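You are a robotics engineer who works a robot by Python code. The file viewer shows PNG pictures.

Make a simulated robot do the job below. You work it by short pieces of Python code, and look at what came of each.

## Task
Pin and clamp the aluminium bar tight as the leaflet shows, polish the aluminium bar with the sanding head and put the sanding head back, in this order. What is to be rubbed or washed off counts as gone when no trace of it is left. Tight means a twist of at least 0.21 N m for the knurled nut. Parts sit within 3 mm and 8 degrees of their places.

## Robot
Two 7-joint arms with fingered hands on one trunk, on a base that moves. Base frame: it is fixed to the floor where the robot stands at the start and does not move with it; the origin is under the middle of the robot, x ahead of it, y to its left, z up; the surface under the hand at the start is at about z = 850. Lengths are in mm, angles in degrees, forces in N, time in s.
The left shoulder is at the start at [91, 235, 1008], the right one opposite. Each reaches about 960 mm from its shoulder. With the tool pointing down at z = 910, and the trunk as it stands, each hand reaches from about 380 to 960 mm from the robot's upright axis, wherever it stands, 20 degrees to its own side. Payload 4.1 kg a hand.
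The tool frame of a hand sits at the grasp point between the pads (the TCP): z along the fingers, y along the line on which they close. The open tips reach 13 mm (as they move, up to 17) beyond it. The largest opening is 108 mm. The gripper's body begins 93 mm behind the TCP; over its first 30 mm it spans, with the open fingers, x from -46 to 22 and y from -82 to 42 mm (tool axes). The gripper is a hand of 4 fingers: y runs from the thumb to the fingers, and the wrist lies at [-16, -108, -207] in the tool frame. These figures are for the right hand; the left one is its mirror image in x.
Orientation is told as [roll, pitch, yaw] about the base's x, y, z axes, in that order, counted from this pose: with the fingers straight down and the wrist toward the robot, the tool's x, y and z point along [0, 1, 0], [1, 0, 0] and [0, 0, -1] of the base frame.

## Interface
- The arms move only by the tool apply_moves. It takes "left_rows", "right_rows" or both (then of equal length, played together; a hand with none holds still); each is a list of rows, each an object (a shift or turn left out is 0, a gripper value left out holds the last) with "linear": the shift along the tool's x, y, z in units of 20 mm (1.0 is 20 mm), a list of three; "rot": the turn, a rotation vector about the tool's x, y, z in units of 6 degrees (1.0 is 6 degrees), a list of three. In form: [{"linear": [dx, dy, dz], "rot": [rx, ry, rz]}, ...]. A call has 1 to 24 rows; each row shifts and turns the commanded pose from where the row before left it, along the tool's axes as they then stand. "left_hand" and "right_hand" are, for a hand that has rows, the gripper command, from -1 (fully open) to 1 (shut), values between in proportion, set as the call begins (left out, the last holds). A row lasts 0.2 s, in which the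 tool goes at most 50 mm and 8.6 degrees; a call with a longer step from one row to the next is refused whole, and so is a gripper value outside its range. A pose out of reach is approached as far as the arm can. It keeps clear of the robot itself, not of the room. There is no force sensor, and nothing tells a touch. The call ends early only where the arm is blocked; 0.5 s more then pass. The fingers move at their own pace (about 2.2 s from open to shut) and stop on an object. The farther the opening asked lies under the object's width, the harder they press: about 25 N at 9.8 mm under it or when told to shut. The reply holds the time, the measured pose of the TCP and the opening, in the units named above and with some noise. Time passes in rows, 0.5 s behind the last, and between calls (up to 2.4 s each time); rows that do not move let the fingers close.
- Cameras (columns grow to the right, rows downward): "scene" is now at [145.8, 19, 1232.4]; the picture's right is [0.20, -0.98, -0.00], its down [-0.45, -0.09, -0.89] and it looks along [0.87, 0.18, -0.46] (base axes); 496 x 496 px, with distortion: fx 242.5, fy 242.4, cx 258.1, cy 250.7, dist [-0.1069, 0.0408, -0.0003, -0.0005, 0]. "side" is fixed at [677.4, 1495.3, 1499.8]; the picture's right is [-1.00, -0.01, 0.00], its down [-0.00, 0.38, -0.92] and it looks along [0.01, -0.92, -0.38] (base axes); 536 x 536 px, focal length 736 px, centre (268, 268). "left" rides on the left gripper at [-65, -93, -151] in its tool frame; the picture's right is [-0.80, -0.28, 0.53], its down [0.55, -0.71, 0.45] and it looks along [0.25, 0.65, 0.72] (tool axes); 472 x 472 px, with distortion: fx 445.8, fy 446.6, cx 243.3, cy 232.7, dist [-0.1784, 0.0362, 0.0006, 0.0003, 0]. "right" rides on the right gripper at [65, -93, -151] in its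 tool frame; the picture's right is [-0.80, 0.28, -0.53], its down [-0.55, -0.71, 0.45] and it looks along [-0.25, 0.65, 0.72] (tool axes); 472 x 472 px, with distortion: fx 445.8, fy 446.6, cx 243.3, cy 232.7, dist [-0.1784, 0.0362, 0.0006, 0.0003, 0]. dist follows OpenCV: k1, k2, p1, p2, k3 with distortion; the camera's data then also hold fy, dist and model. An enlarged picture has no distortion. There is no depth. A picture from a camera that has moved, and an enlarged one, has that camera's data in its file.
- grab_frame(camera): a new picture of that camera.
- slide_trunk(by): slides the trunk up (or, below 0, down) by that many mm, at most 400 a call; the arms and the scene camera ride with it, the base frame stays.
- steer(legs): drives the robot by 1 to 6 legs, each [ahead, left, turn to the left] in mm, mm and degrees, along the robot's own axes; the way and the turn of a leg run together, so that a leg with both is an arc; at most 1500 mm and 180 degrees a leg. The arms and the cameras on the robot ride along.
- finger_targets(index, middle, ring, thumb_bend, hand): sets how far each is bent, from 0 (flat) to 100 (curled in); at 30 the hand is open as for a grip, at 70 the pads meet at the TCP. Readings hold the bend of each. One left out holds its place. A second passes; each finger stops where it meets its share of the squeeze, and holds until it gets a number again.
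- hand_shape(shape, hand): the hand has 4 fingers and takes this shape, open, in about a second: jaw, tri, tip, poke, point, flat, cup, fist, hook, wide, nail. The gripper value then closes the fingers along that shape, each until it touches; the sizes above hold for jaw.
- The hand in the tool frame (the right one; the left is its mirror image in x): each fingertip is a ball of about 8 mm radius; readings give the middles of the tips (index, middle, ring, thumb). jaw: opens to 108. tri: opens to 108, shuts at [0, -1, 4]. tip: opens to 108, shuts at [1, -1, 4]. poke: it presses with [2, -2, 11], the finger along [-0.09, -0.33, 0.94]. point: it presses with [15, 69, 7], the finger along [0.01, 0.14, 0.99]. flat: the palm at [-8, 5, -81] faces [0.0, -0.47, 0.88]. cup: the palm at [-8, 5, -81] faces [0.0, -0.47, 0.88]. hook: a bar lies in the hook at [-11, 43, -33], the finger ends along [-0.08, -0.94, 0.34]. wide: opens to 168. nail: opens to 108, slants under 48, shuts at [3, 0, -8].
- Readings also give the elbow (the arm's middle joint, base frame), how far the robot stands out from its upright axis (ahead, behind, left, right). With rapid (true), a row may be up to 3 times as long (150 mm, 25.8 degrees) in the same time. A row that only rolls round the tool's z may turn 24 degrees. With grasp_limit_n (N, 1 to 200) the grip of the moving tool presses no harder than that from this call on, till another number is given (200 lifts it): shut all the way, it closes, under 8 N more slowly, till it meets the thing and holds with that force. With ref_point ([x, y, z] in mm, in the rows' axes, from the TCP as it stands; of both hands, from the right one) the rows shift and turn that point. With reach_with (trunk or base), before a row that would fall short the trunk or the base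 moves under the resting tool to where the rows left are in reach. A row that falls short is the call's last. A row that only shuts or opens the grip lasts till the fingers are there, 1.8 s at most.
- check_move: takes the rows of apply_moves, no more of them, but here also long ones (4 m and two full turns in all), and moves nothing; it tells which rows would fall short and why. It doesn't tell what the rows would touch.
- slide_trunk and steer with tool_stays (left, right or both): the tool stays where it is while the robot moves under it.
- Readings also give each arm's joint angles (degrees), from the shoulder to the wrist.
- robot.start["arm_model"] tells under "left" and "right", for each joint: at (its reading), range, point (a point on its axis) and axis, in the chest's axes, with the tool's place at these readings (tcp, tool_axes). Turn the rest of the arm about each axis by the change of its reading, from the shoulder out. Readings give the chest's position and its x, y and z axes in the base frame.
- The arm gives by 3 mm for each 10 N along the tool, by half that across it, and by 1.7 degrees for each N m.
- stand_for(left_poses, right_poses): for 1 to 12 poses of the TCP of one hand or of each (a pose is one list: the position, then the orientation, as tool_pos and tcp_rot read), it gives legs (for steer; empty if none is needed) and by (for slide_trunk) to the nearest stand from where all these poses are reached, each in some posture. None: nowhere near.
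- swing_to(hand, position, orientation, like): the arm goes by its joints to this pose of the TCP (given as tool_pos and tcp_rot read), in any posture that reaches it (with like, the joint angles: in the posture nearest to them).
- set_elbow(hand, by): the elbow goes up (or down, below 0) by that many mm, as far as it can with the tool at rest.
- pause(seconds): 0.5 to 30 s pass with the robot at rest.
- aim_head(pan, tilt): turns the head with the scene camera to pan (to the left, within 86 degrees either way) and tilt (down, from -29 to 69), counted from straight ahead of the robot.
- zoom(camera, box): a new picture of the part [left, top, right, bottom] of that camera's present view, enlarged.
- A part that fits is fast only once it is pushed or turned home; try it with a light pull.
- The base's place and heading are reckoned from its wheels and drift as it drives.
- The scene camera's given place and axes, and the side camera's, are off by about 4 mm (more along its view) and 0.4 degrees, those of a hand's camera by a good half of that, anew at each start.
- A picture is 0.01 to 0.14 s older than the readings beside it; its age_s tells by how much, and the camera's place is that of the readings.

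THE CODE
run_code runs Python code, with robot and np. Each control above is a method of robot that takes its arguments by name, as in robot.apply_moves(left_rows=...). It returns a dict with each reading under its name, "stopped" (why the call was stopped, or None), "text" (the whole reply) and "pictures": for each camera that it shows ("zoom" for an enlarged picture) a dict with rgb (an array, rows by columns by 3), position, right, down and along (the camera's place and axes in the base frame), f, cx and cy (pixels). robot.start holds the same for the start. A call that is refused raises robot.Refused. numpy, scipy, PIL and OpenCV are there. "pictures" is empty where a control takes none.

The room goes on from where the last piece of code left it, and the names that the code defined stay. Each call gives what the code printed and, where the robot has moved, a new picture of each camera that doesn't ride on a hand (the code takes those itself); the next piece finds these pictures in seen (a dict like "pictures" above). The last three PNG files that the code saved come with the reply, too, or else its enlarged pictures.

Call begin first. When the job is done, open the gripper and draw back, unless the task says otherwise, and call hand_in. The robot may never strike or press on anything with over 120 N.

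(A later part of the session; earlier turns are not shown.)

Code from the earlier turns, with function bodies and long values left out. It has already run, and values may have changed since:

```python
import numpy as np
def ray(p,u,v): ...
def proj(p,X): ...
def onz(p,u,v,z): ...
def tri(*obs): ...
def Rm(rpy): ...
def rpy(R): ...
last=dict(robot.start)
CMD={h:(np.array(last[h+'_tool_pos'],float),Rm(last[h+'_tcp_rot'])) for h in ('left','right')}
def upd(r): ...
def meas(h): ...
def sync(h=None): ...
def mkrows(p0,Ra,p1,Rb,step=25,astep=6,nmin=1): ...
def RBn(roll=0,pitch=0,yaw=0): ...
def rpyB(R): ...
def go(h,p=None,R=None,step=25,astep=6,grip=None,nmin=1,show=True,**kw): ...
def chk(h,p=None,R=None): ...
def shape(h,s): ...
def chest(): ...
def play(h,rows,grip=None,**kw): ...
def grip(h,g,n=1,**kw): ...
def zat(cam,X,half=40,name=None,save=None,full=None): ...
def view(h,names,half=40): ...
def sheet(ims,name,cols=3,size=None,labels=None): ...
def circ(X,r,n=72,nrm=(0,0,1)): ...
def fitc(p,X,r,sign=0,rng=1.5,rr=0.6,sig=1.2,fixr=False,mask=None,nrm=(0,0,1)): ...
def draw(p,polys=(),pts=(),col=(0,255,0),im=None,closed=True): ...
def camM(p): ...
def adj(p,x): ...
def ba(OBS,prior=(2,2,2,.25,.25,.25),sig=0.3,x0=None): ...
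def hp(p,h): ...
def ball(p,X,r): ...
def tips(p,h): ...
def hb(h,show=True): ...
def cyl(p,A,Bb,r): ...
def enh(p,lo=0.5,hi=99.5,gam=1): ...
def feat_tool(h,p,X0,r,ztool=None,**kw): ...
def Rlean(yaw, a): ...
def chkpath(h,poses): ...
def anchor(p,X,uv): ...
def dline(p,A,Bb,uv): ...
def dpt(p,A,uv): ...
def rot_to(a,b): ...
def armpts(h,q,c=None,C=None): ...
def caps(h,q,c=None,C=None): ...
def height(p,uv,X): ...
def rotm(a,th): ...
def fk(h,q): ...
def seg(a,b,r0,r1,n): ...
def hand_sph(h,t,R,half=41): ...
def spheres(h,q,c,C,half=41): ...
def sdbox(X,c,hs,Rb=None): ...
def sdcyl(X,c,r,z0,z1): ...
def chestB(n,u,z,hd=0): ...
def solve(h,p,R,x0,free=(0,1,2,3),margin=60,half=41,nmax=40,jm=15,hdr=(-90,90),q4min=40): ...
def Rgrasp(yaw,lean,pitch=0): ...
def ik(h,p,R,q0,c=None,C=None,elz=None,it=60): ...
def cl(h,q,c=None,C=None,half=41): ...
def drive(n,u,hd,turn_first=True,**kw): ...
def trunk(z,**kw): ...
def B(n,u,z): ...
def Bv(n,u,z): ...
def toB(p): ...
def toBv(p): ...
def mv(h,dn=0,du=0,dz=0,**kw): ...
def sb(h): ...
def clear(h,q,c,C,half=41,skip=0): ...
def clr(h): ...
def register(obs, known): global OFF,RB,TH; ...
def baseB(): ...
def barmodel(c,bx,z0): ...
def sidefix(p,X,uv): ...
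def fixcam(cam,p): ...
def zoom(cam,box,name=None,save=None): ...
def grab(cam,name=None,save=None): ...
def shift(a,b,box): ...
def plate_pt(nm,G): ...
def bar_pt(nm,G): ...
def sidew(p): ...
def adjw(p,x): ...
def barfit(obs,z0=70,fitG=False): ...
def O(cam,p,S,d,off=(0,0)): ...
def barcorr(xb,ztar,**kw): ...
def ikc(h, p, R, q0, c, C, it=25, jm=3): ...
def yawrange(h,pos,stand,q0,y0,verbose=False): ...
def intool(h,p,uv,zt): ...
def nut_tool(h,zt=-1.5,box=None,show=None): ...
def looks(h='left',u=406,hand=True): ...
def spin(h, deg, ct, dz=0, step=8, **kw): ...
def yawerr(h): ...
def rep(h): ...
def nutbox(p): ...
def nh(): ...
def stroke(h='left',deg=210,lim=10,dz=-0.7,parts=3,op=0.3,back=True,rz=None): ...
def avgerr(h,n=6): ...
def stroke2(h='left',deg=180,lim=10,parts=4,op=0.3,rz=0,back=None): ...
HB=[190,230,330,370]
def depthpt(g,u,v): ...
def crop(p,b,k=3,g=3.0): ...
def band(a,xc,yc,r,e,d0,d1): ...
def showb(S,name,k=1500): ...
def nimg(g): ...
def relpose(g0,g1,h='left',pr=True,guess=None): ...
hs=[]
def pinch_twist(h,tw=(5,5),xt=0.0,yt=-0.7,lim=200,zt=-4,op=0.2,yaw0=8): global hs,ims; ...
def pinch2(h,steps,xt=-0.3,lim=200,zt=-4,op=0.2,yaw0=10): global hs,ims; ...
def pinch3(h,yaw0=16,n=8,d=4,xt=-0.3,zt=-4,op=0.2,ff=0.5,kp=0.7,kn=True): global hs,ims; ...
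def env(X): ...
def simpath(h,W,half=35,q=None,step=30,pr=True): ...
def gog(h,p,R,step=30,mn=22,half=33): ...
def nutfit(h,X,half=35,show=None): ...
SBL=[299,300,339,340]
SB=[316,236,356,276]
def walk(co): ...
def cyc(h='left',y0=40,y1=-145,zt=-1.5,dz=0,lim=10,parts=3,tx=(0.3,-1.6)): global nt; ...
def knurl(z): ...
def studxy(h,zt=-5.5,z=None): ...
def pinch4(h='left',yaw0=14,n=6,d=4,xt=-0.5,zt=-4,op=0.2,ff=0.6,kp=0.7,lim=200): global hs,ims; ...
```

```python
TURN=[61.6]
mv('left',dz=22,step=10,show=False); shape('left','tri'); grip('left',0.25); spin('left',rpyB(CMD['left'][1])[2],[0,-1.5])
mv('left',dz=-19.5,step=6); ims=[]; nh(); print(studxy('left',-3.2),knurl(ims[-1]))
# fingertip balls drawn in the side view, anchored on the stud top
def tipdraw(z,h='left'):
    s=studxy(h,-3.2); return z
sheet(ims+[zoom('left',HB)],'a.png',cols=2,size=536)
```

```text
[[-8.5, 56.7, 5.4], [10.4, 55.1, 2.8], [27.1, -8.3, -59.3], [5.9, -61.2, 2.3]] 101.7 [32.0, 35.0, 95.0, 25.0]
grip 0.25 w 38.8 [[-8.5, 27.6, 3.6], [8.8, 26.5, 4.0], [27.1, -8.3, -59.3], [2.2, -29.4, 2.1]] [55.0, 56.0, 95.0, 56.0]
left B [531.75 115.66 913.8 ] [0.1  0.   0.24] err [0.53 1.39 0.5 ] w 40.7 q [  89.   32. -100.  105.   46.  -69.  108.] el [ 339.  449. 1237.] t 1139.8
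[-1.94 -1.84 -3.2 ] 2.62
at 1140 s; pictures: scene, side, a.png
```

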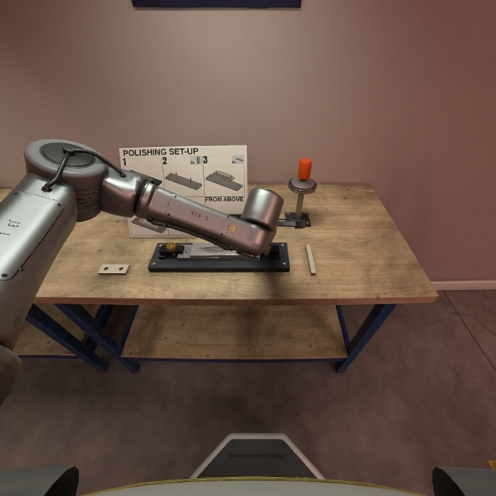

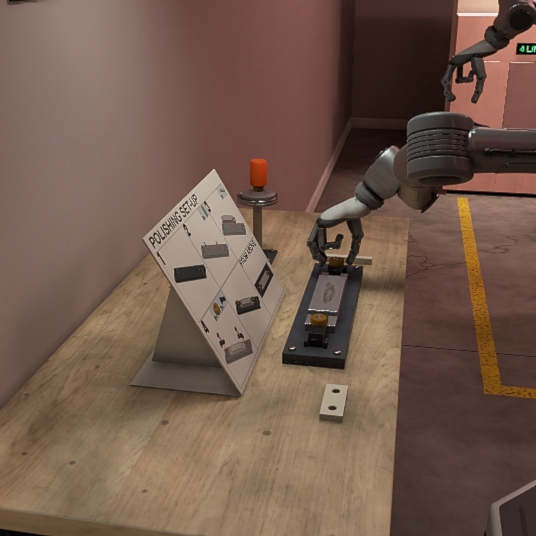

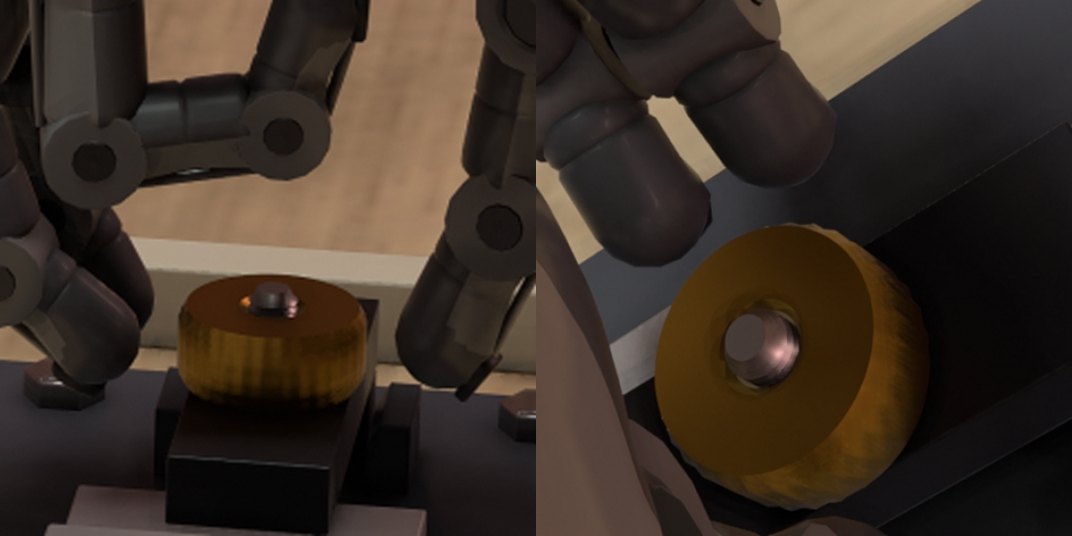

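```python
def twist(h='left',yaw0=18,n=8,d=4,xt=-0.3,yt=-1.6,zt=-2,op=0.25,kp=0.0,lim=200,dz=0,press=0,sxs=None,tol=2.3):
    global ims,hs
    ims=[]; hs=[]; box=HB
    ct=studxy(h,zt-1.5); spin(h,rpyB(CMD[h][1])[2]-yaw0,ct,dz=dz)
    for i in range(2):
        s=studxy(h,zt-1.5); dd=np.array([s[0]-xt,s[1]-yt,0])
        if np.linalg.norm(dd)<0.6: break
        p,R=CMD[h]; go(h,p+R@dd*(0.9 if i==0 else 0.6),show=False)
    hs.append(zoom(h,box)); ct=studxy(h,zt-1.5,z=hs[-1]); b=nh(); k0=kp_=knurl(ims[-1]); print('ct',ct,'knurl',k0,'row',b[2],'z %.1f'%meas(h)[0][2]); turn=0; ga=grab(h)
    grip(h,1,grasp_limit_n=lim); grip(h,1,n=4); relpose(ga,grab(h),h)
    if press: mv(h,dz=-press,show=False)
    c=studxy(h,zt-1.5); y0=yawerr(h)[2]; tot=0; dk=d; w0=last[h+'_gripper_width']; c0_=c if c is not None else ct; c=c0_
    for i in range(n):
        sx=(sxs[i] if sxs else 0)+np.clip(kp*(c[0]-xt),-0.35,1.2); tot+=sx
        r=spin(h,d,[ct[0],ct[1]+np.degrees(sx/d)],step=2); nh(); hs.append(zoom(h,box)); c=studxy(h,zt-1.5,z=hs[-1])
        k=knurl(ims[-1]); dk=(kp_-k+4)%12-4; turn+=dk; kp_=k; tp=last[h+'_fingertips']
        print('yaw %.0f sx %.1f wind %.2f'%(rpyB(CMD[h][1])[2],tot,yawerr(h)[2]-y0),'nut %.1f (%.1f)'%(dk,turn),'ct',c,'w',last[h+'_gripper_width'],'z %.1f'%meas(h)[0][2],tp[0],tp[1],tp[3])
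        if r.get('bad') or c is None or np.linalg.norm(c-c0_)>tol or last[h+'_gripper_width']<w0-2.5: print('drift'); break
    gc=grab(h); 
    if press: mv(h,dz=press,show=False)
    grip(h,op); upd(robot.pause(seconds=0.5)); gd=grab(h); print('RELEASE'); x=relpose(gc,gd,h); b=nh(); k=knurl(ims[-1]); turn+=(kp_-k+6)%12-6
    print('row',b[2],'knurl',k,'TOTAL %.1f'%turn,studxy(h,zt-1.5)); TURN.append(turn); print('sum',sum(TURN))
    sheet(ims[-8:],'a.png',cols=4,size=280); sheet(hs[-8:],'b.png',cols=4,size=280); return turn
twist(dz=-2.2)
```

```text
ct [ 0.02 -1.77 -3.5 ] knurl 2.73 row 275.925 z 909.7
grip 1 w 19.5 [[-10.0, 15.3, 3.7], [10.1, 19.2, 4.0], [27.6, -8.2, -65.7], [0.6, -21.5, 2.6]] [64.0, 62.0, 99.0, 60.0]
grip 1 w 19.1 [[-10.0, 15.3, 3.7], [10.1, 18.5, 4.5], [27.3, -3.8, -70.8], [0.6, -21.5, 2.6]] [64.0, 62.0, 100.0, 60.0]
turn [ 0.03 -0.17 -0.25] shift [-0.3  -0.42  0.03] n 75 res 0.052
yaw 14 sx 0.0 wind 0.50 nut 0.0 (0.0) ct [ 0.58 -1.01 -3.5 ] w 19.2 z 908.7 [-8.7, 16.5, 4.3] [10.1, 18.5, 4.5] [0.6, -21.5, 2.6]
yaw 10 sx 0.0 wind 0.50 nut 0.6 (0.6) ct [ 0.64 -1.13 -3.5 ] w 18.7 z 908.6 [-8.7, 16.5, 4.3] [9.9, 17.0, 3.9] [0.6, -21.5, 2.6]
yaw 6 sx 0.0 wind 0.60 nut 4.5 (5.2) ct [ 0.41 -1.19 -3.5 ] w 18.7 z 908.5 [-8.7, 16.5, 4.3] [9.9, 17.0, 3.9] [0.6, -21.5, 2.6]
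yaw 2 sx 0.0 wind 0.90 nut 1.6 (6.8) ct [ 0.63 -1.24 -3.5 ] w 18.8 z 908.5 [-8.7, 16.5, 4.3] [9.9, 17.0, 3.9] [0.6, -21.5, 2.6]
yaw -2 sx 0.0 wind 0.80 nut 1.4 (8.2) ct [ 1.23 -1.13 -3.5 ] w 18.8 z 909.4 [-8.7, 16.5, 4.3] [9.9, 17.0, 3.9] [0.6, -21.5, 2.6]
yaw -6 sx 0.0 wind 0.90 nut 0.2 (8.5) ct [ 0.67 -1.44 -3.5 ] w 19.3 z 909.3 [-9.0, 15.3, 4.2] [9.7, 16.3, 2.6] [0.6, -21.5, 2.6]
yaw -10 sx 0.0 wind 0.90 nut 0.0 (8.5) ct [ 0.13 -1.43 -3.5 ] w 19.1 z 909.8 [-9.1, 16.2, 3.6] [9.7, 16.3, 2.6] [0.6, -21.5, 2.6]
yaw -14 sx 0.0 wind 0.70 nut 1.7 (10.2) ct [-0.11 -1.64 -3.5 ] w 19.1 z 909.9 [-9.1, 16.2, 3.6] [9.4, 15.8, 1.8] [1.5, -22.2, 3.4]
grip 0.25 w 41.6 [[-9.1, 27.6, 5.0], [10.0, 27.7, 4.3], [27.3, -6.3, -59.5], [2.4, -29.3, 3.2]] [55.0, 55.0, 95.0, 53.0]
RELEASE
turn [-0.03  0.09 -0.49] shift [-0.06 -1.28  0.13] n 106 res 0.134
row 276.05 knurl 4.99 TOTAL 9.7 [ 1.14 -1.91 -3.5 ]
sum 71.34
at 1154 s; pictures: scene, side, a.png, b.png
```

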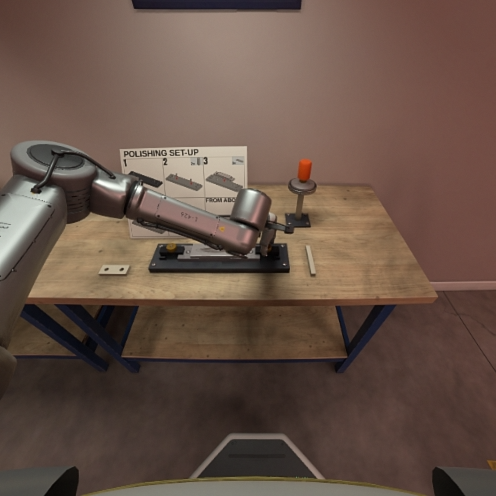

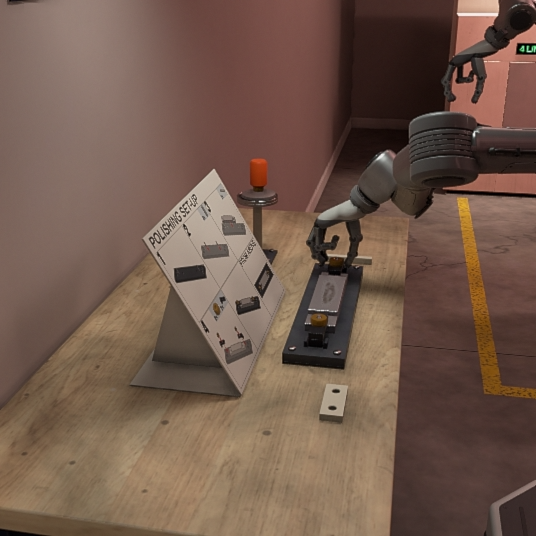

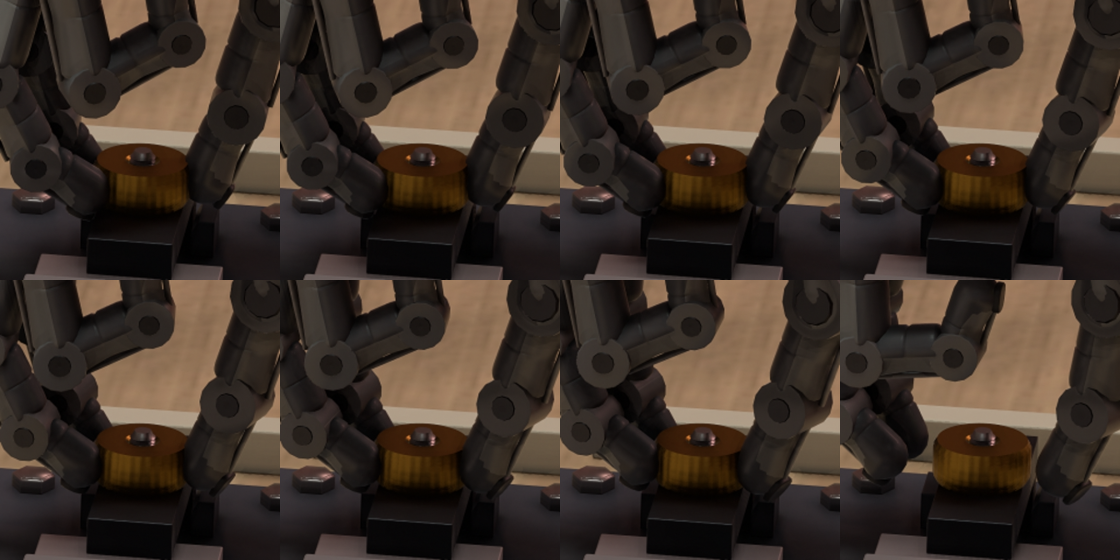

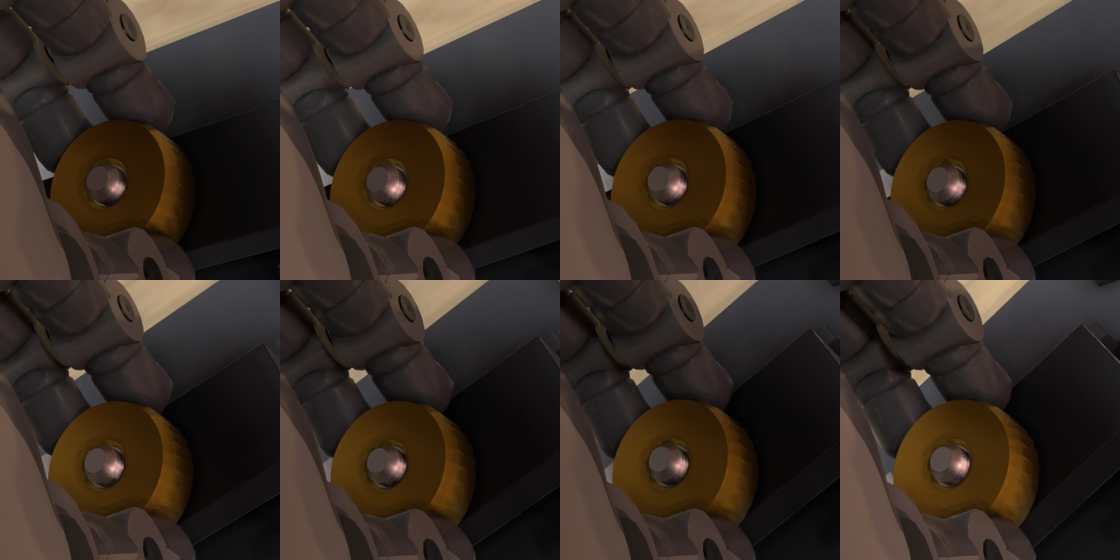

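```python
twist(yaw0=18,n=8,sxs=[0.4,0.4,0.2,0,0,0,0,0])
```

```text
ct [ 0.15 -1.74 -3.5 ] knurl 5.04 row 276.025 z 910.9
grip 1 w 19.1 [[-9.8, 15.7, 3.5], [8.5, 18.7, 4.1], [26.8, -8.3, -65.9], [1.3, -21.0, 2.7]] [64.0, 62.0, 99.0, 61.0]
grip 1 w 19.1 [[-9.8, 15.7, 3.5], [8.5, 18.7, 4.1], [26.6, -3.8, -70.9], [1.3, -21.0, 2.7]] [64.0, 62.0, 100.0, 61.0]
turn [ 0.08 -0.23 -0.12] shift [-0.6  -0.19 -0.08] n 77 res 0.071
yaw 14 sx 0.4 wind 0.10 nut 0.0 (0.0) ct [ 0.56 -0.69 -3.5 ] w 19.3 z 909.5 [-9.8, 15.7, 3.5] [8.8, 18.4, 4.3] [1.3, -21.0, 2.7]
yaw 10 sx 0.8 wind 0.10 nut 0.2 (0.2) ct [ 0.1  -0.75 -3.5 ] w 19.1 z 909.4 [-9.8, 15.7, 3.5] [9.2, 17.6, 4.1] [1.3, -21.0, 2.7]
yaw 6 sx 1.0 wind 0.30 nut 0.7 (0.9) ct [-0.17 -0.82 -3.5 ] w 18.8 z 909.8 [-9.8, 15.7, 3.5] [9.8, 17.4, 3.6] [1.3, -21.0, 2.7]
yaw 2 sx 1.0 wind 0.60 nut 0.7 (1.5) ct [-0.52 -0.95 -3.5 ] w 18.2 z 909.9 [-9.8, 15.7, 3.5] [10.1, 15.2, 4.1] [1.3, -21.0, 2.7]
yaw -2 sx 1.0 wind 0.70 nut 0.8 (2.3) ct [-1.13 -0.97 -3.5 ] w 18.5 z 909.9 [-10.2, 17.1, 4.3] [10.1, 15.2, 4.1] [1.3, -21.0, 2.7]
yaw -6 sx 1.0 wind 0.60 nut -0.0 (2.3) ct [-2.39 -1.25 -3.5 ] w 18.2 z 910.0 [-10.2, 17.1, 4.3] [9.1, 15.4, 2.9] [1.3, -21.0, 2.7]
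drift
grip 0.25 w 41.7 [[-9.1, 27.3, 3.9], [9.1, 27.3, 4.1], [28.0, -7.0, -60.1], [2.3, -29.1, 3.5]] [55.0, 55.0, 95.0, 54.0]
RELEASE
turn [-0.09  0.05 -0.49] shift [-0.19 -2.57  0.12] n 103 res 0.174
row 276.075 knurl 2.68 TOTAL 2.4 [ 0.07 -1.36 -3.5 ]
sum 73.7
at 1167 s; pictures: scene, side, a.png, b.png
```

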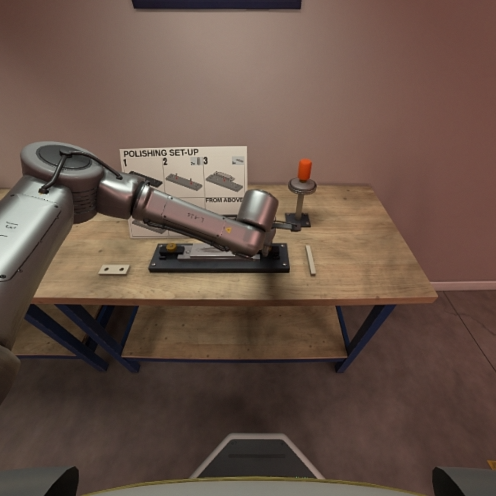

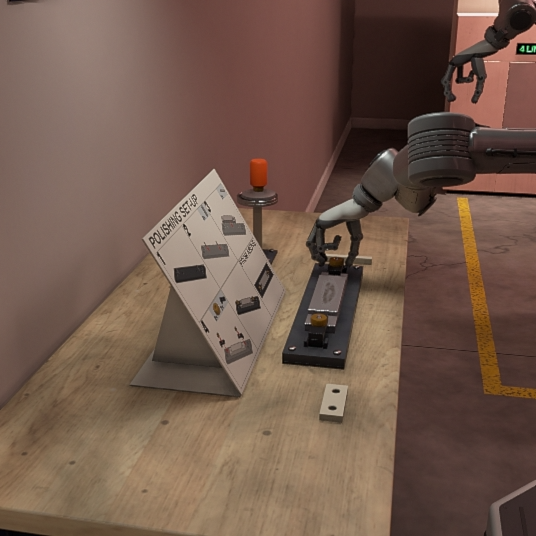

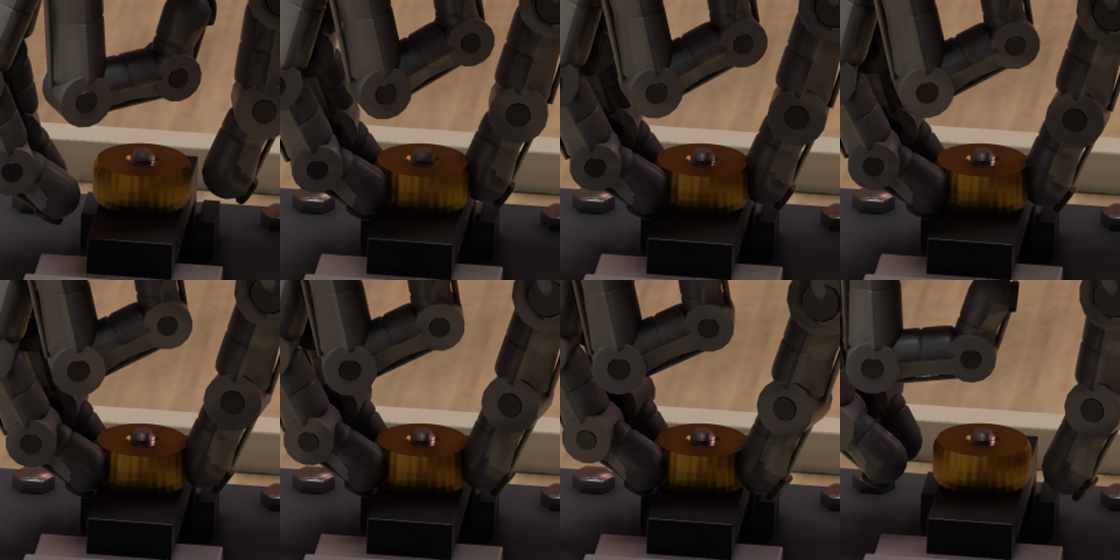

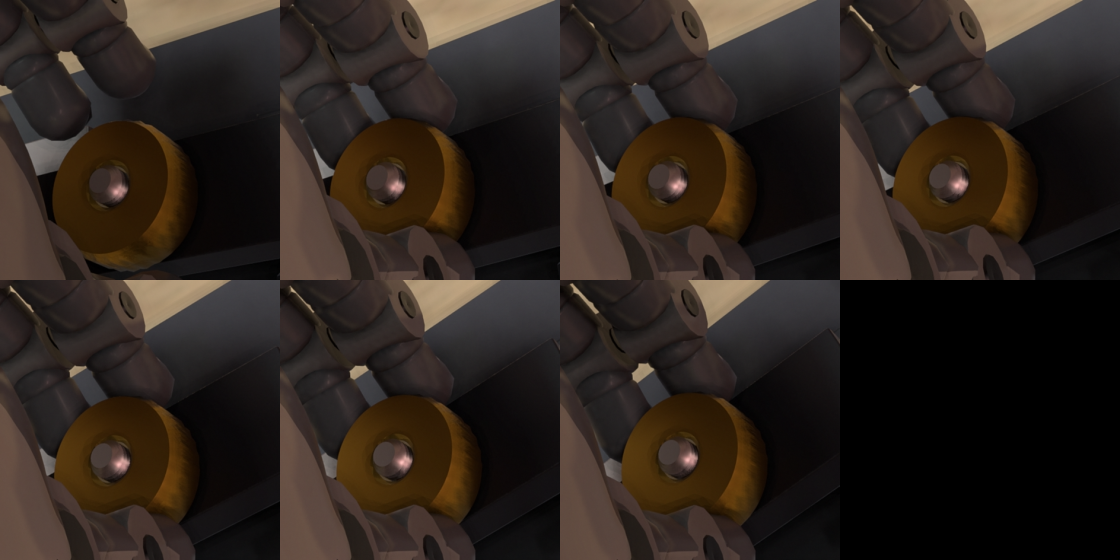

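```python
twist(yaw0=8,n=7,dz=0.8,xt=0.3,zt=-1.4)
```

```text
ct [-0.02 -1.04 -2.9 ] knurl 2.66 row 276.075 z 910.3
grip 1 w 24.4 [[-9.7, 17.2, 5.3], [9.4, 18.2, 3.9], [27.1, -7.8, -60.3], [0.8, -23.7, 2.9]] [63.0, 63.0, 95.0, 59.0]
grip 1 w 20.6 [[-10.3, 15.7, 4.7], [10.0, 17.5, 4.6], [27.3, -5.2, -70.3], [1.1, -20.4, 2.8]] [63.0, 64.0, 100.0, 59.0]
turn [-0.01 -0.06 -0.07] shift [ 0.24 -0.05 -0.08] n 98 res 0.074
yaw 4 sx 0.0 wind 0.20 nut -0.0 (-0.0) ct [-0.02 -1.2  -2.9 ] w 19.1 z 910.1 [-10.7, 15.4, 5.4] [10.3, 16.5, 4.0] [1.1, -20.4, 2.8]
yaw 0 sx 0.0 wind 0.30 nut 1.3 (1.3) ct [ 0.33 -1.15 -2.9 ] w 19.1 z 910.1 [-9.0, 15.4, 4.7] [10.3, 16.5, 4.0] [1.1, -20.4, 2.8]
yaw -4 sx 0.0 wind 0.60 nut 0.3 (1.5) ct [-0.66 -1.25 -2.9 ] w 18.7 z 910.0 [-9.7, 15.7, 5.0] [10.1, 16.0, 3.1] [1.1, -20.4, 2.8]
yaw -8 sx 0.0 wind 0.30 nut -0.0 (1.5) ct [-1.29 -1.17 -2.9 ] w 18.5 z 910.0 [-9.7, 15.7, 5.0] [10.3, 15.5, 3.2] [1.1, -20.4, 2.8]
yaw -12 sx 0.0 wind 0.60 nut 0.0 (1.5) ct [-1.51 -1.43 -2.9 ] w 18.5 z 909.9 [-8.9, 16.4, 6.0] [9.9, 15.1, 2.4] [1.1, -20.4, 2.8]
yaw -16 sx 0.0 wind 0.60 nut 0.4 (1.9) ct [-1.16 -1.5  -2.9 ] w 17.6 z 910.0 [-10.5, 16.1, 5.4] [10.2, 15.3, 4.6] [1.1, -20.4, 2.8]
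drift
grip 0.25 w 41.6 [[-10.3, 28.4, 4.1], [10.4, 27.5, 3.7], [26.9, -7.0, -61.4], [1.9, -29.0, 3.3]] [55.0, 55.0, 96.0, 54.0]
RELEASE
turn [-0.09  0.12 -0.43] shift [-0.06 -0.94  0.11] n 85 res 0.092
row 276.075 knurl 1.16 TOTAL 1.5 [-0.28 -1.81 -2.9 ]
sum 75.2
at 1179 s; pictures: scene, side, a.png, b.png
```

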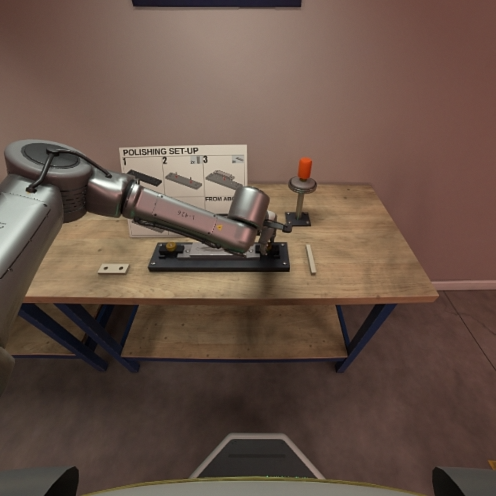

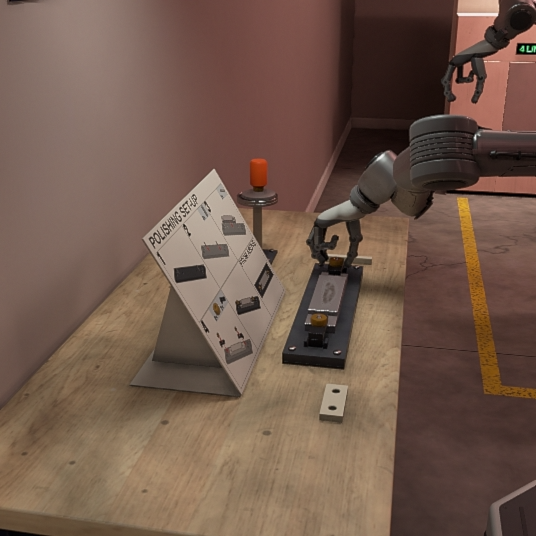

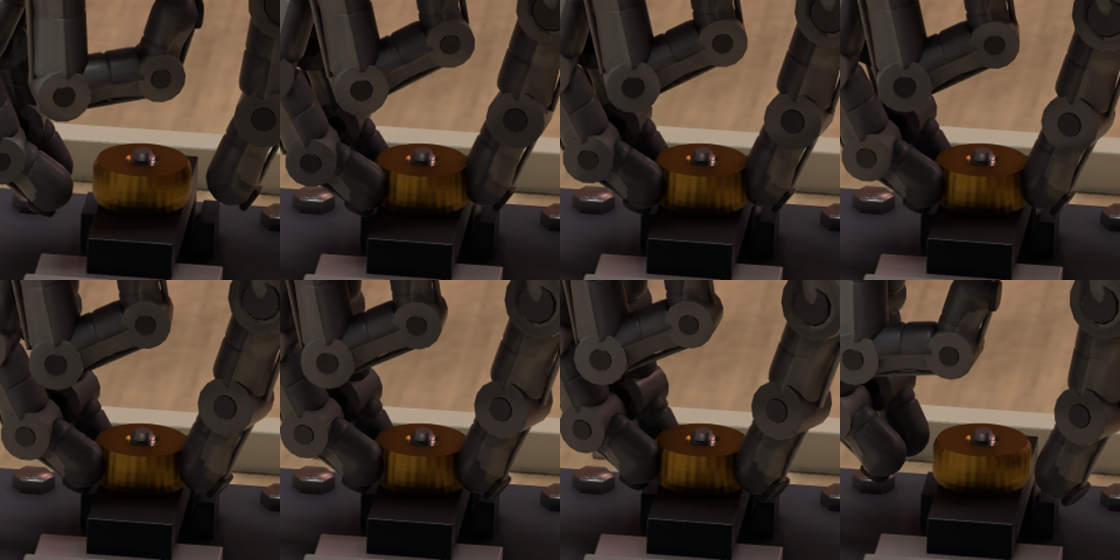

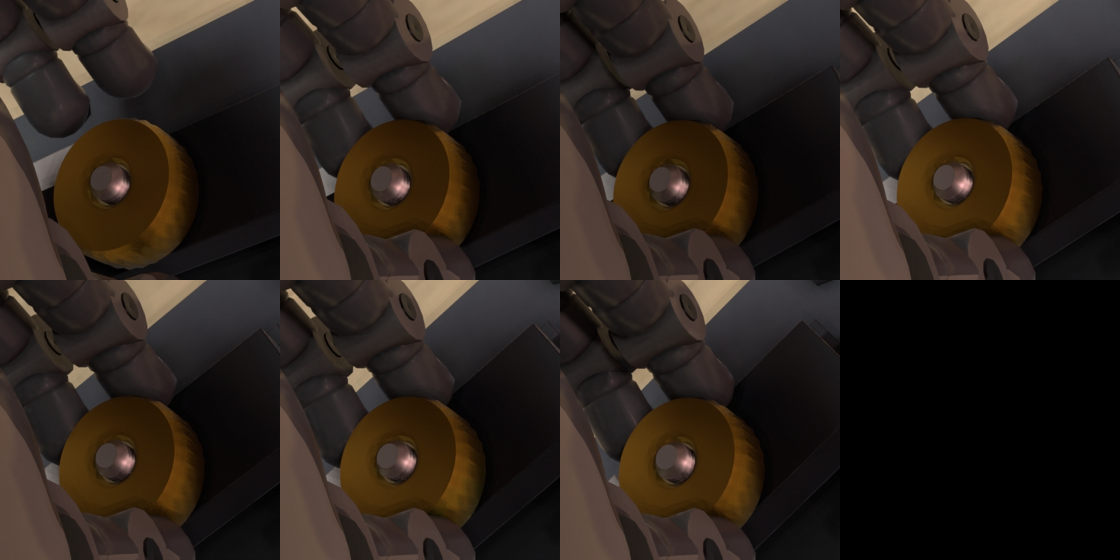

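```python
ct=studxy('left',-2.9); spin('left',rpyB(CMD['left'][1])[2],ct); REF=[zoom('side',SB),zoom('left',HB)]; print('ref z',meas('left')[0][2],studxy('left',-2.9))
K2=knurl(REF[0]); print('nut2 knurl',K2); knurlR=knurl; SBR=list(SB)
mv('left',dz=45,step=12); sync('left')
Rz=RBn(0,0,0); pL=CMD['left'][0]+Bv(0,289.2,0)
chkpath('left',[(pL,Rz),(pL+[0,0,-45],Rz),(pL+[0,0,-45],RBn(0,0,20)),(pL+[0,0,-45],RBn(0,0,-20))])
go('left',pL,Rz,step=25); mv('left',dz=-22,step=10); clr('left')
SB=SBL
def knurlL(z):
    ph,s=band(z['rgb'],266,230,110.5,47,14,45); w=np.exp(-(ph/16)**2)*(np.abs(ph)<30)
    return round(float(-np.degrees(np.angle(np.sum(s*w*np.exp(-1j*np.radians(ph)*30))))/30),2)
knurl=knurlL
ims=[]; nh(); z=zoom('left',[220,260,360,400]); print(knurl(ims[-1]),studxy('left',20,z=z))
sheet(REF+ims+[z],'a.png',cols=2,size=450)
```

```text
ref z 910.5 [-0.19 -1.44 -2.9 ]
nut2 knurl 1.18
left B [533.8  114.02 955.4 ] [0.1  0.1  0.14] err [ 1.74 -0.82 -1.5 ] w 41.4 q [ 93.  34. -98. 107.  51. -71. 105.] el [ 339.  451. 1262.] t 1181.3
every row is in reach
left fingertips at the last pose, as now bent (base frame): [[615.0, 274.0, 906.0], [625.0, 292.0, 906.0], [603.0, 324.0, 970.0], [572.0, 314.0, 907.0]]
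left B [531.47 404.35 955.3 ] [0.1  0.1  0.04] err [-2.33  1.13 -0.1 ] w 41.4 q [  85.   71. -103.  118.   44.  -52.   88.] el [ 211.  664. 1285.] t 1184.2
left B [532.02 404.66 934.3 ] [0.1  0.1  0.04] err [-1.78  1.44  0.9 ] w 41.4 q [  84.   70. -104.  118.   42.  -51.   90.] el [ 216.  661. 1274.] t 1185.2
   clear {'leaf': (83, 0), 'gusset': (84, 0), 'wall': (515, 21), 'table': (207, 22), 'sander': (363, 1)}
2.09 [-1.15 -3.21 20.  ]
at 1185 s; pictures: scene, side, a.png
```

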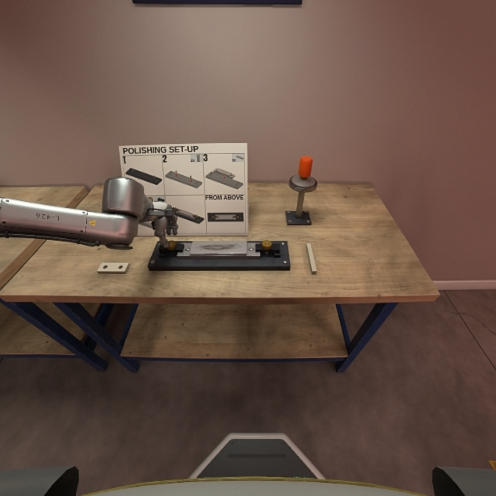

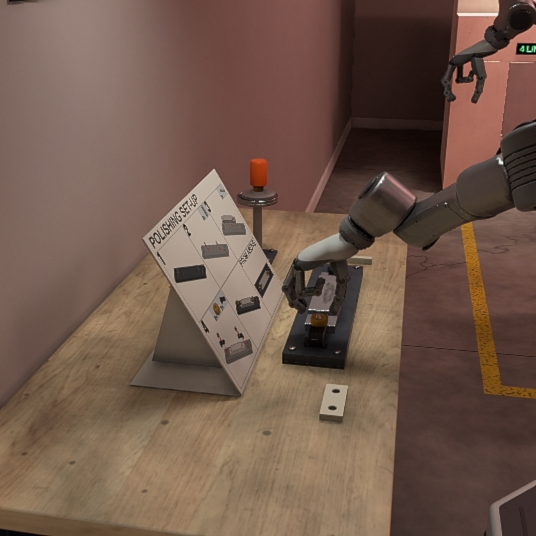

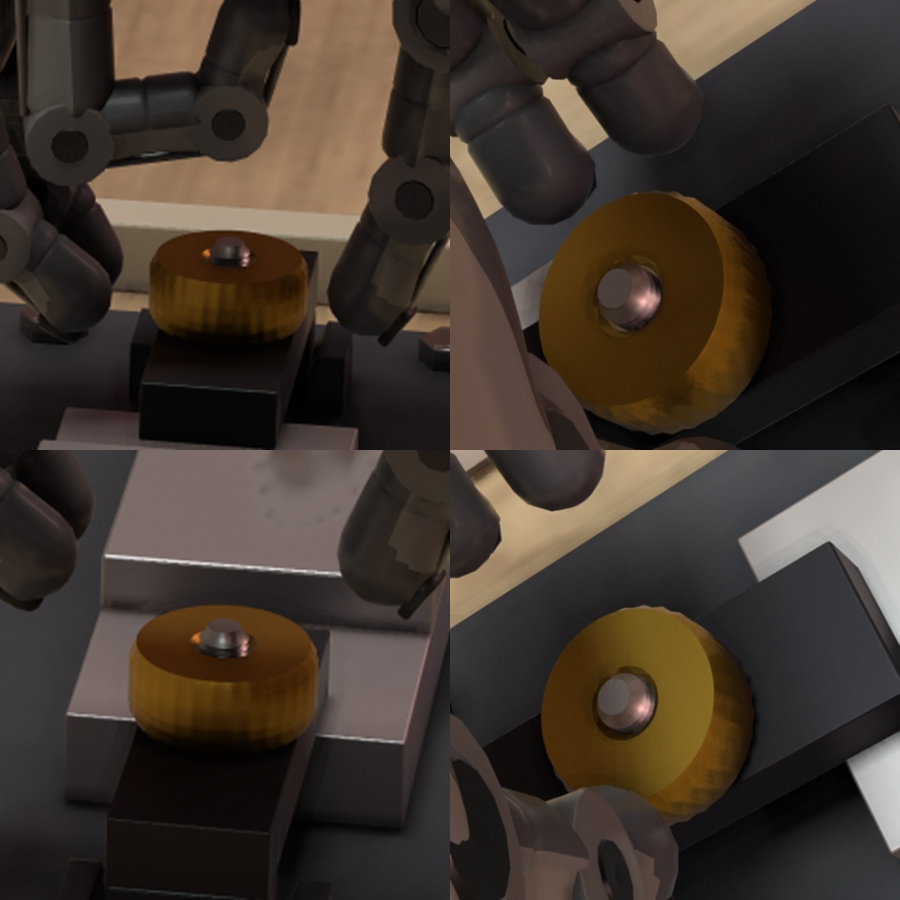

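```python
p,R=CMD['left']; go('left',p+R@np.array([-0.8,-1.2,0])+[0,0,-24.2],step=6)
TURN=[0]; z0_=zoom('side',SB); print(studxy('left',-2.9))
twist(yaw0=14,n=8,xt=0.2,zt=-1.4)
sheet([z0_,ims[0],ims[-2],ims[-1]],'c.png',cols=2,size=450)
```

```text
left B [530.33 403.41 910.  ] [0.1  0.1  0.04] err [-2.28  1.    0.8 ] w 41.4 q [  81.   69. -104.  117.   38.  -51.   92.] el [ 219.  662. 1254.] t 1186.4
[ 0.7  0.2 -2.9]
ct [-0.12 -2.1  -2.9 ] knurl 2.22 row 185.3 z 911.4
grip 1 w 19.3 [[-10.1, 15.1, 4.6], [9.3, 17.0, 3.8], [27.1, -6.5, -64.8], [0.5, -21.2, 2.7]] [64.0, 63.0, 98.0, 59.0]
grip 1 w 19.0 [[-10.1, 15.1, 4.6], [9.3, 17.0, 3.8], [28.5, -4.2, -70.7], [0.5, -21.2, 2.7]] [64.0, 63.0, 100.0, 59.0]
turn [ 0.06 -0.11 -0.12] shift [-0.11 -0.14  0.14] n 91 res 0.028
yaw 10 sx 0.0 wind 0.40 nut -0.0 (-0.0) ct [ 0.08 -1.74 -2.9 ] w 18.5 z 911.2 [-10.1, 15.1, 4.6] [8.4, 16.5, 4.4] [0.5, -21.2, 2.7]
yaw 6 sx 0.0 wind 0.80 nut 0.4 (0.4) ct [ 0.4  -1.42 -2.9 ] w 18.7 z 910.3 [-10.1, 15.1, 4.6] [9.8, 15.6, 3.7] [0.5, -21.2, 2.7]
yaw 2 sx 0.0 wind 0.70 nut 1.0 (1.4) ct [ 0.66 -1.45 -2.9 ] w 18.2 z 910.5 [-10.1, 15.1, 4.6] [10.8, 15.1, 4.7] [0.5, -21.2, 2.7]
yaw -2 sx 0.0 wind 0.70 nut 0.0 (1.4) ct [-0.68 -1.8  -2.9 ] w 18.1 z 910.1 [-10.8, 14.6, 4.1] [10.0, 15.0, 4.1] [0.5, -21.2, 2.7]
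yaw -6 sx 0.0 wind 0.90 nut 0.1 (1.5) ct [-0.79 -2.04 -2.9 ] w 18.2 z 910.0 [-9.4, 15.3, 3.7] [10.0, 15.0, 4.1] [0.5, -21.2, 2.7]
yaw -10 sx 0.0 wind 0.60 nut 0.6 (2.1) ct [-0.95 -2.02 -2.9 ] w 18.1 z 910.0 [-9.4, 15.3, 3.7] [10.0, 15.0, 4.1] [0.5, -21.2, 2.7]
yaw -14 sx 0.0 wind 0.90 nut 0.4 (2.5) ct [-0.91 -1.87 -2.9 ] w 17.9 z 910.1 [-10.2, 15.0, 5.4] [10.4, 13.9, 3.9] [0.5, -21.2, 2.7]
yaw -18 sx 0.0 wind 0.50 nut 0.2 (2.6) ct [-2.09 -1.93 -2.9 ] w 17.6 z 910.2 [-10.2, 16.1, 5.5] [10.9, 13.5, 3.2] [0.5, -21.2, 2.7]
grip 0.25 w 41.2 [[-8.8, 28.2, 4.0], [10.0, 28.3, 4.7], [26.8, -7.2, -60.4], [1.9, -29.0, 3.0]] [55.0, 55.0, 95.0, 55.0]
RELEASE
turn [-0.01  0.08 -0.37] shift [-0.83 -2.9   0.08] n 68 res 0.061
row 185.35 knurl 0.09 TOTAL 2.1 [ 0.73 -2.19 -2.9 ]
sum 2.130000000000001
at 1201 s; pictures: scene, side, a.png, b.png, c.png
```

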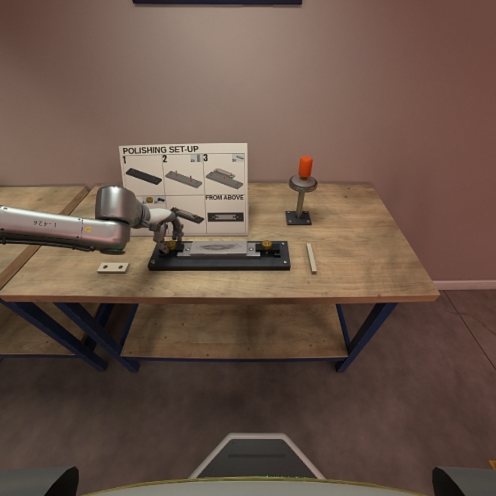

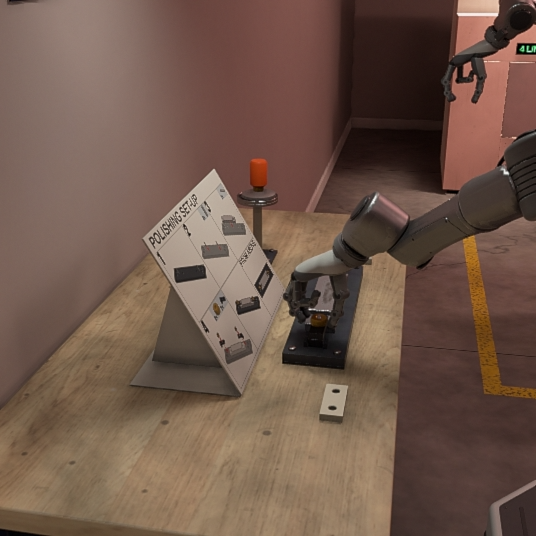

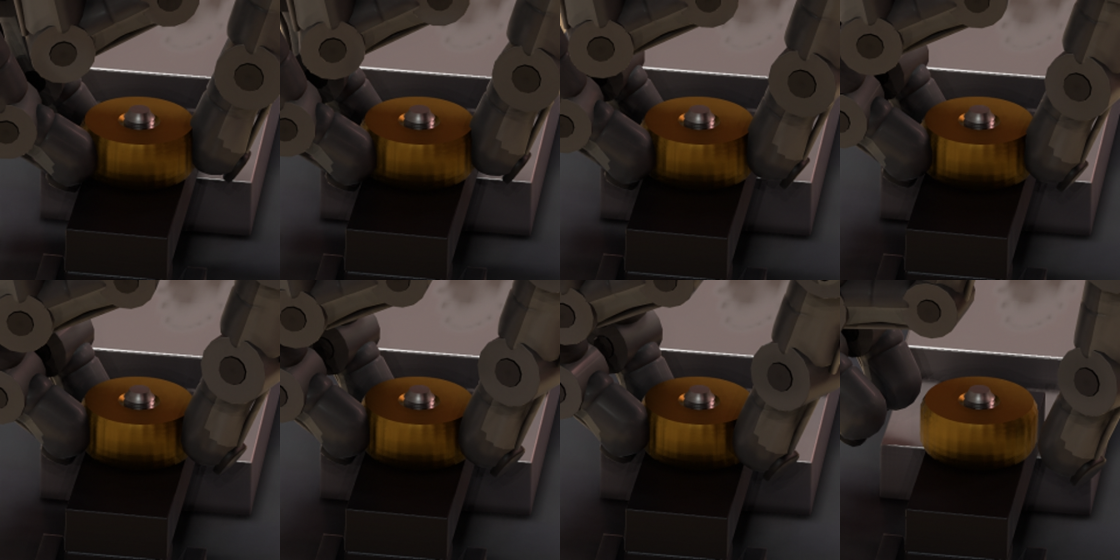

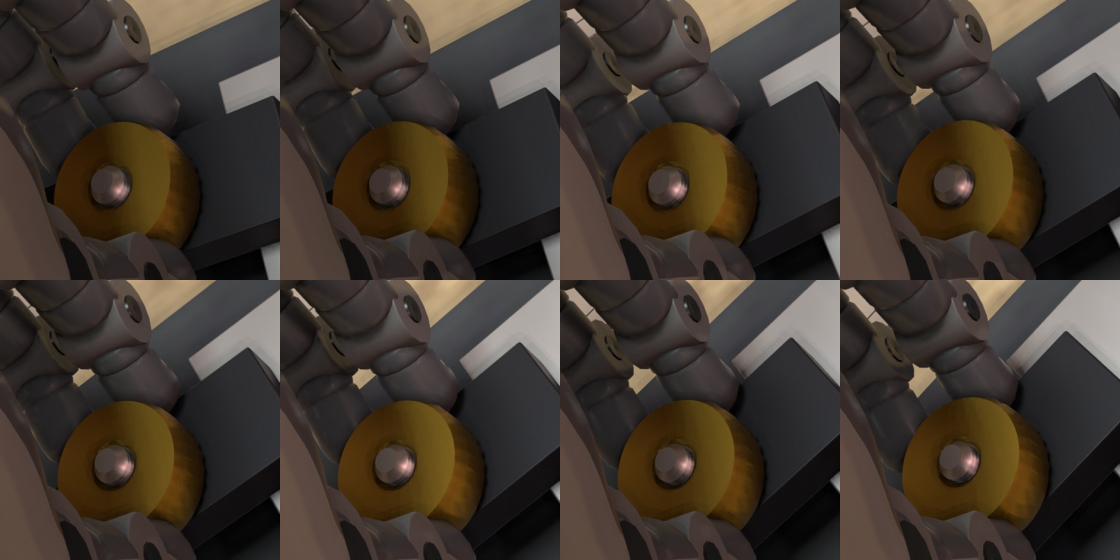

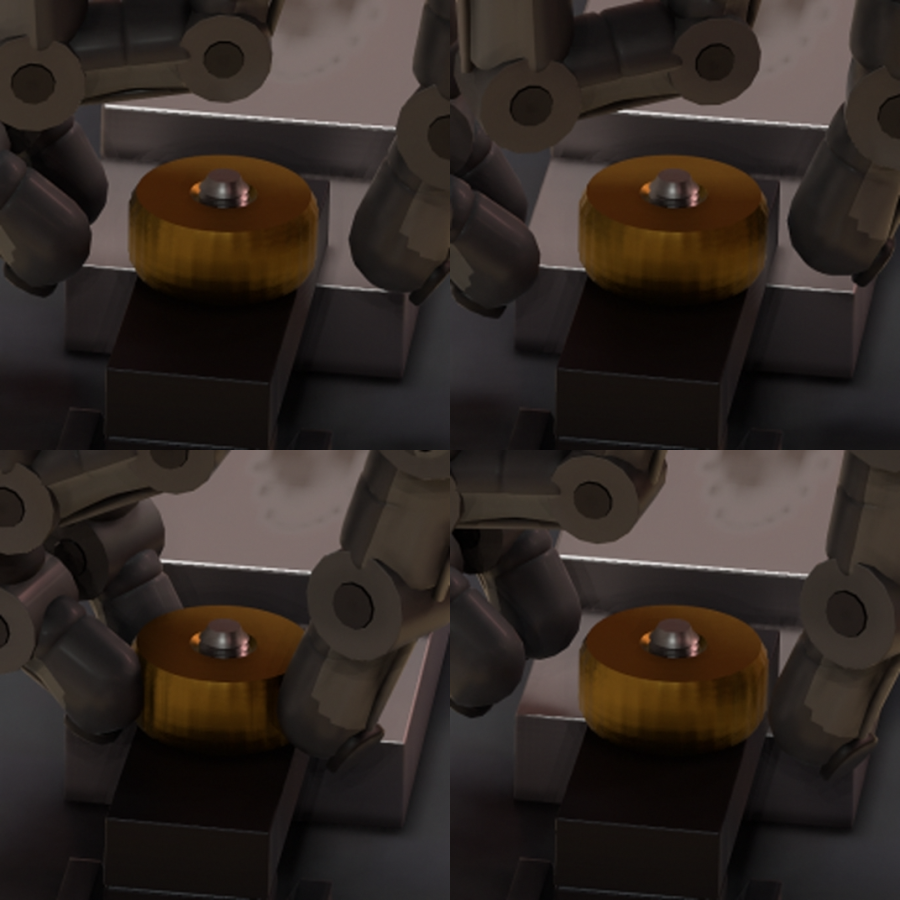

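```python
mv('left',dz=40,step=12); sync('left'); go('left',B(500,420,1010),RBn(0,0,0))
a=zat('scene',B(533,411,895),20); b=zat('scene',B(533,111,895),20)
g=grab('left'); zl=zat('left',B(533,408,900),75,full=g)
sheet([enh(a) if False else a,b,zl,zoom('side',[285,275,365,375])],'a.png',cols=2,size=536)
```

```text
left B [532.05 402.93 949.5 ] [  0.    -0.1  -18.06] err [-2.37  0.4   0.3 ] w 41.2 q [  87.   73. -106.  116.   47.  -36.   70.] el [ 204.  667. 1294.] t 1201.9
left B [ 500.53  420.57 1010.6 ] [-0.3  -0.1   0.54] err [0.53 0.57 0.6 ] w 41.2 q [  92.   78. -104.  126.   49.  -53.   86.] el [ 176.  685. 1324.] t 1203.3
at 1203 s; pictures: scene, side, a.png
```

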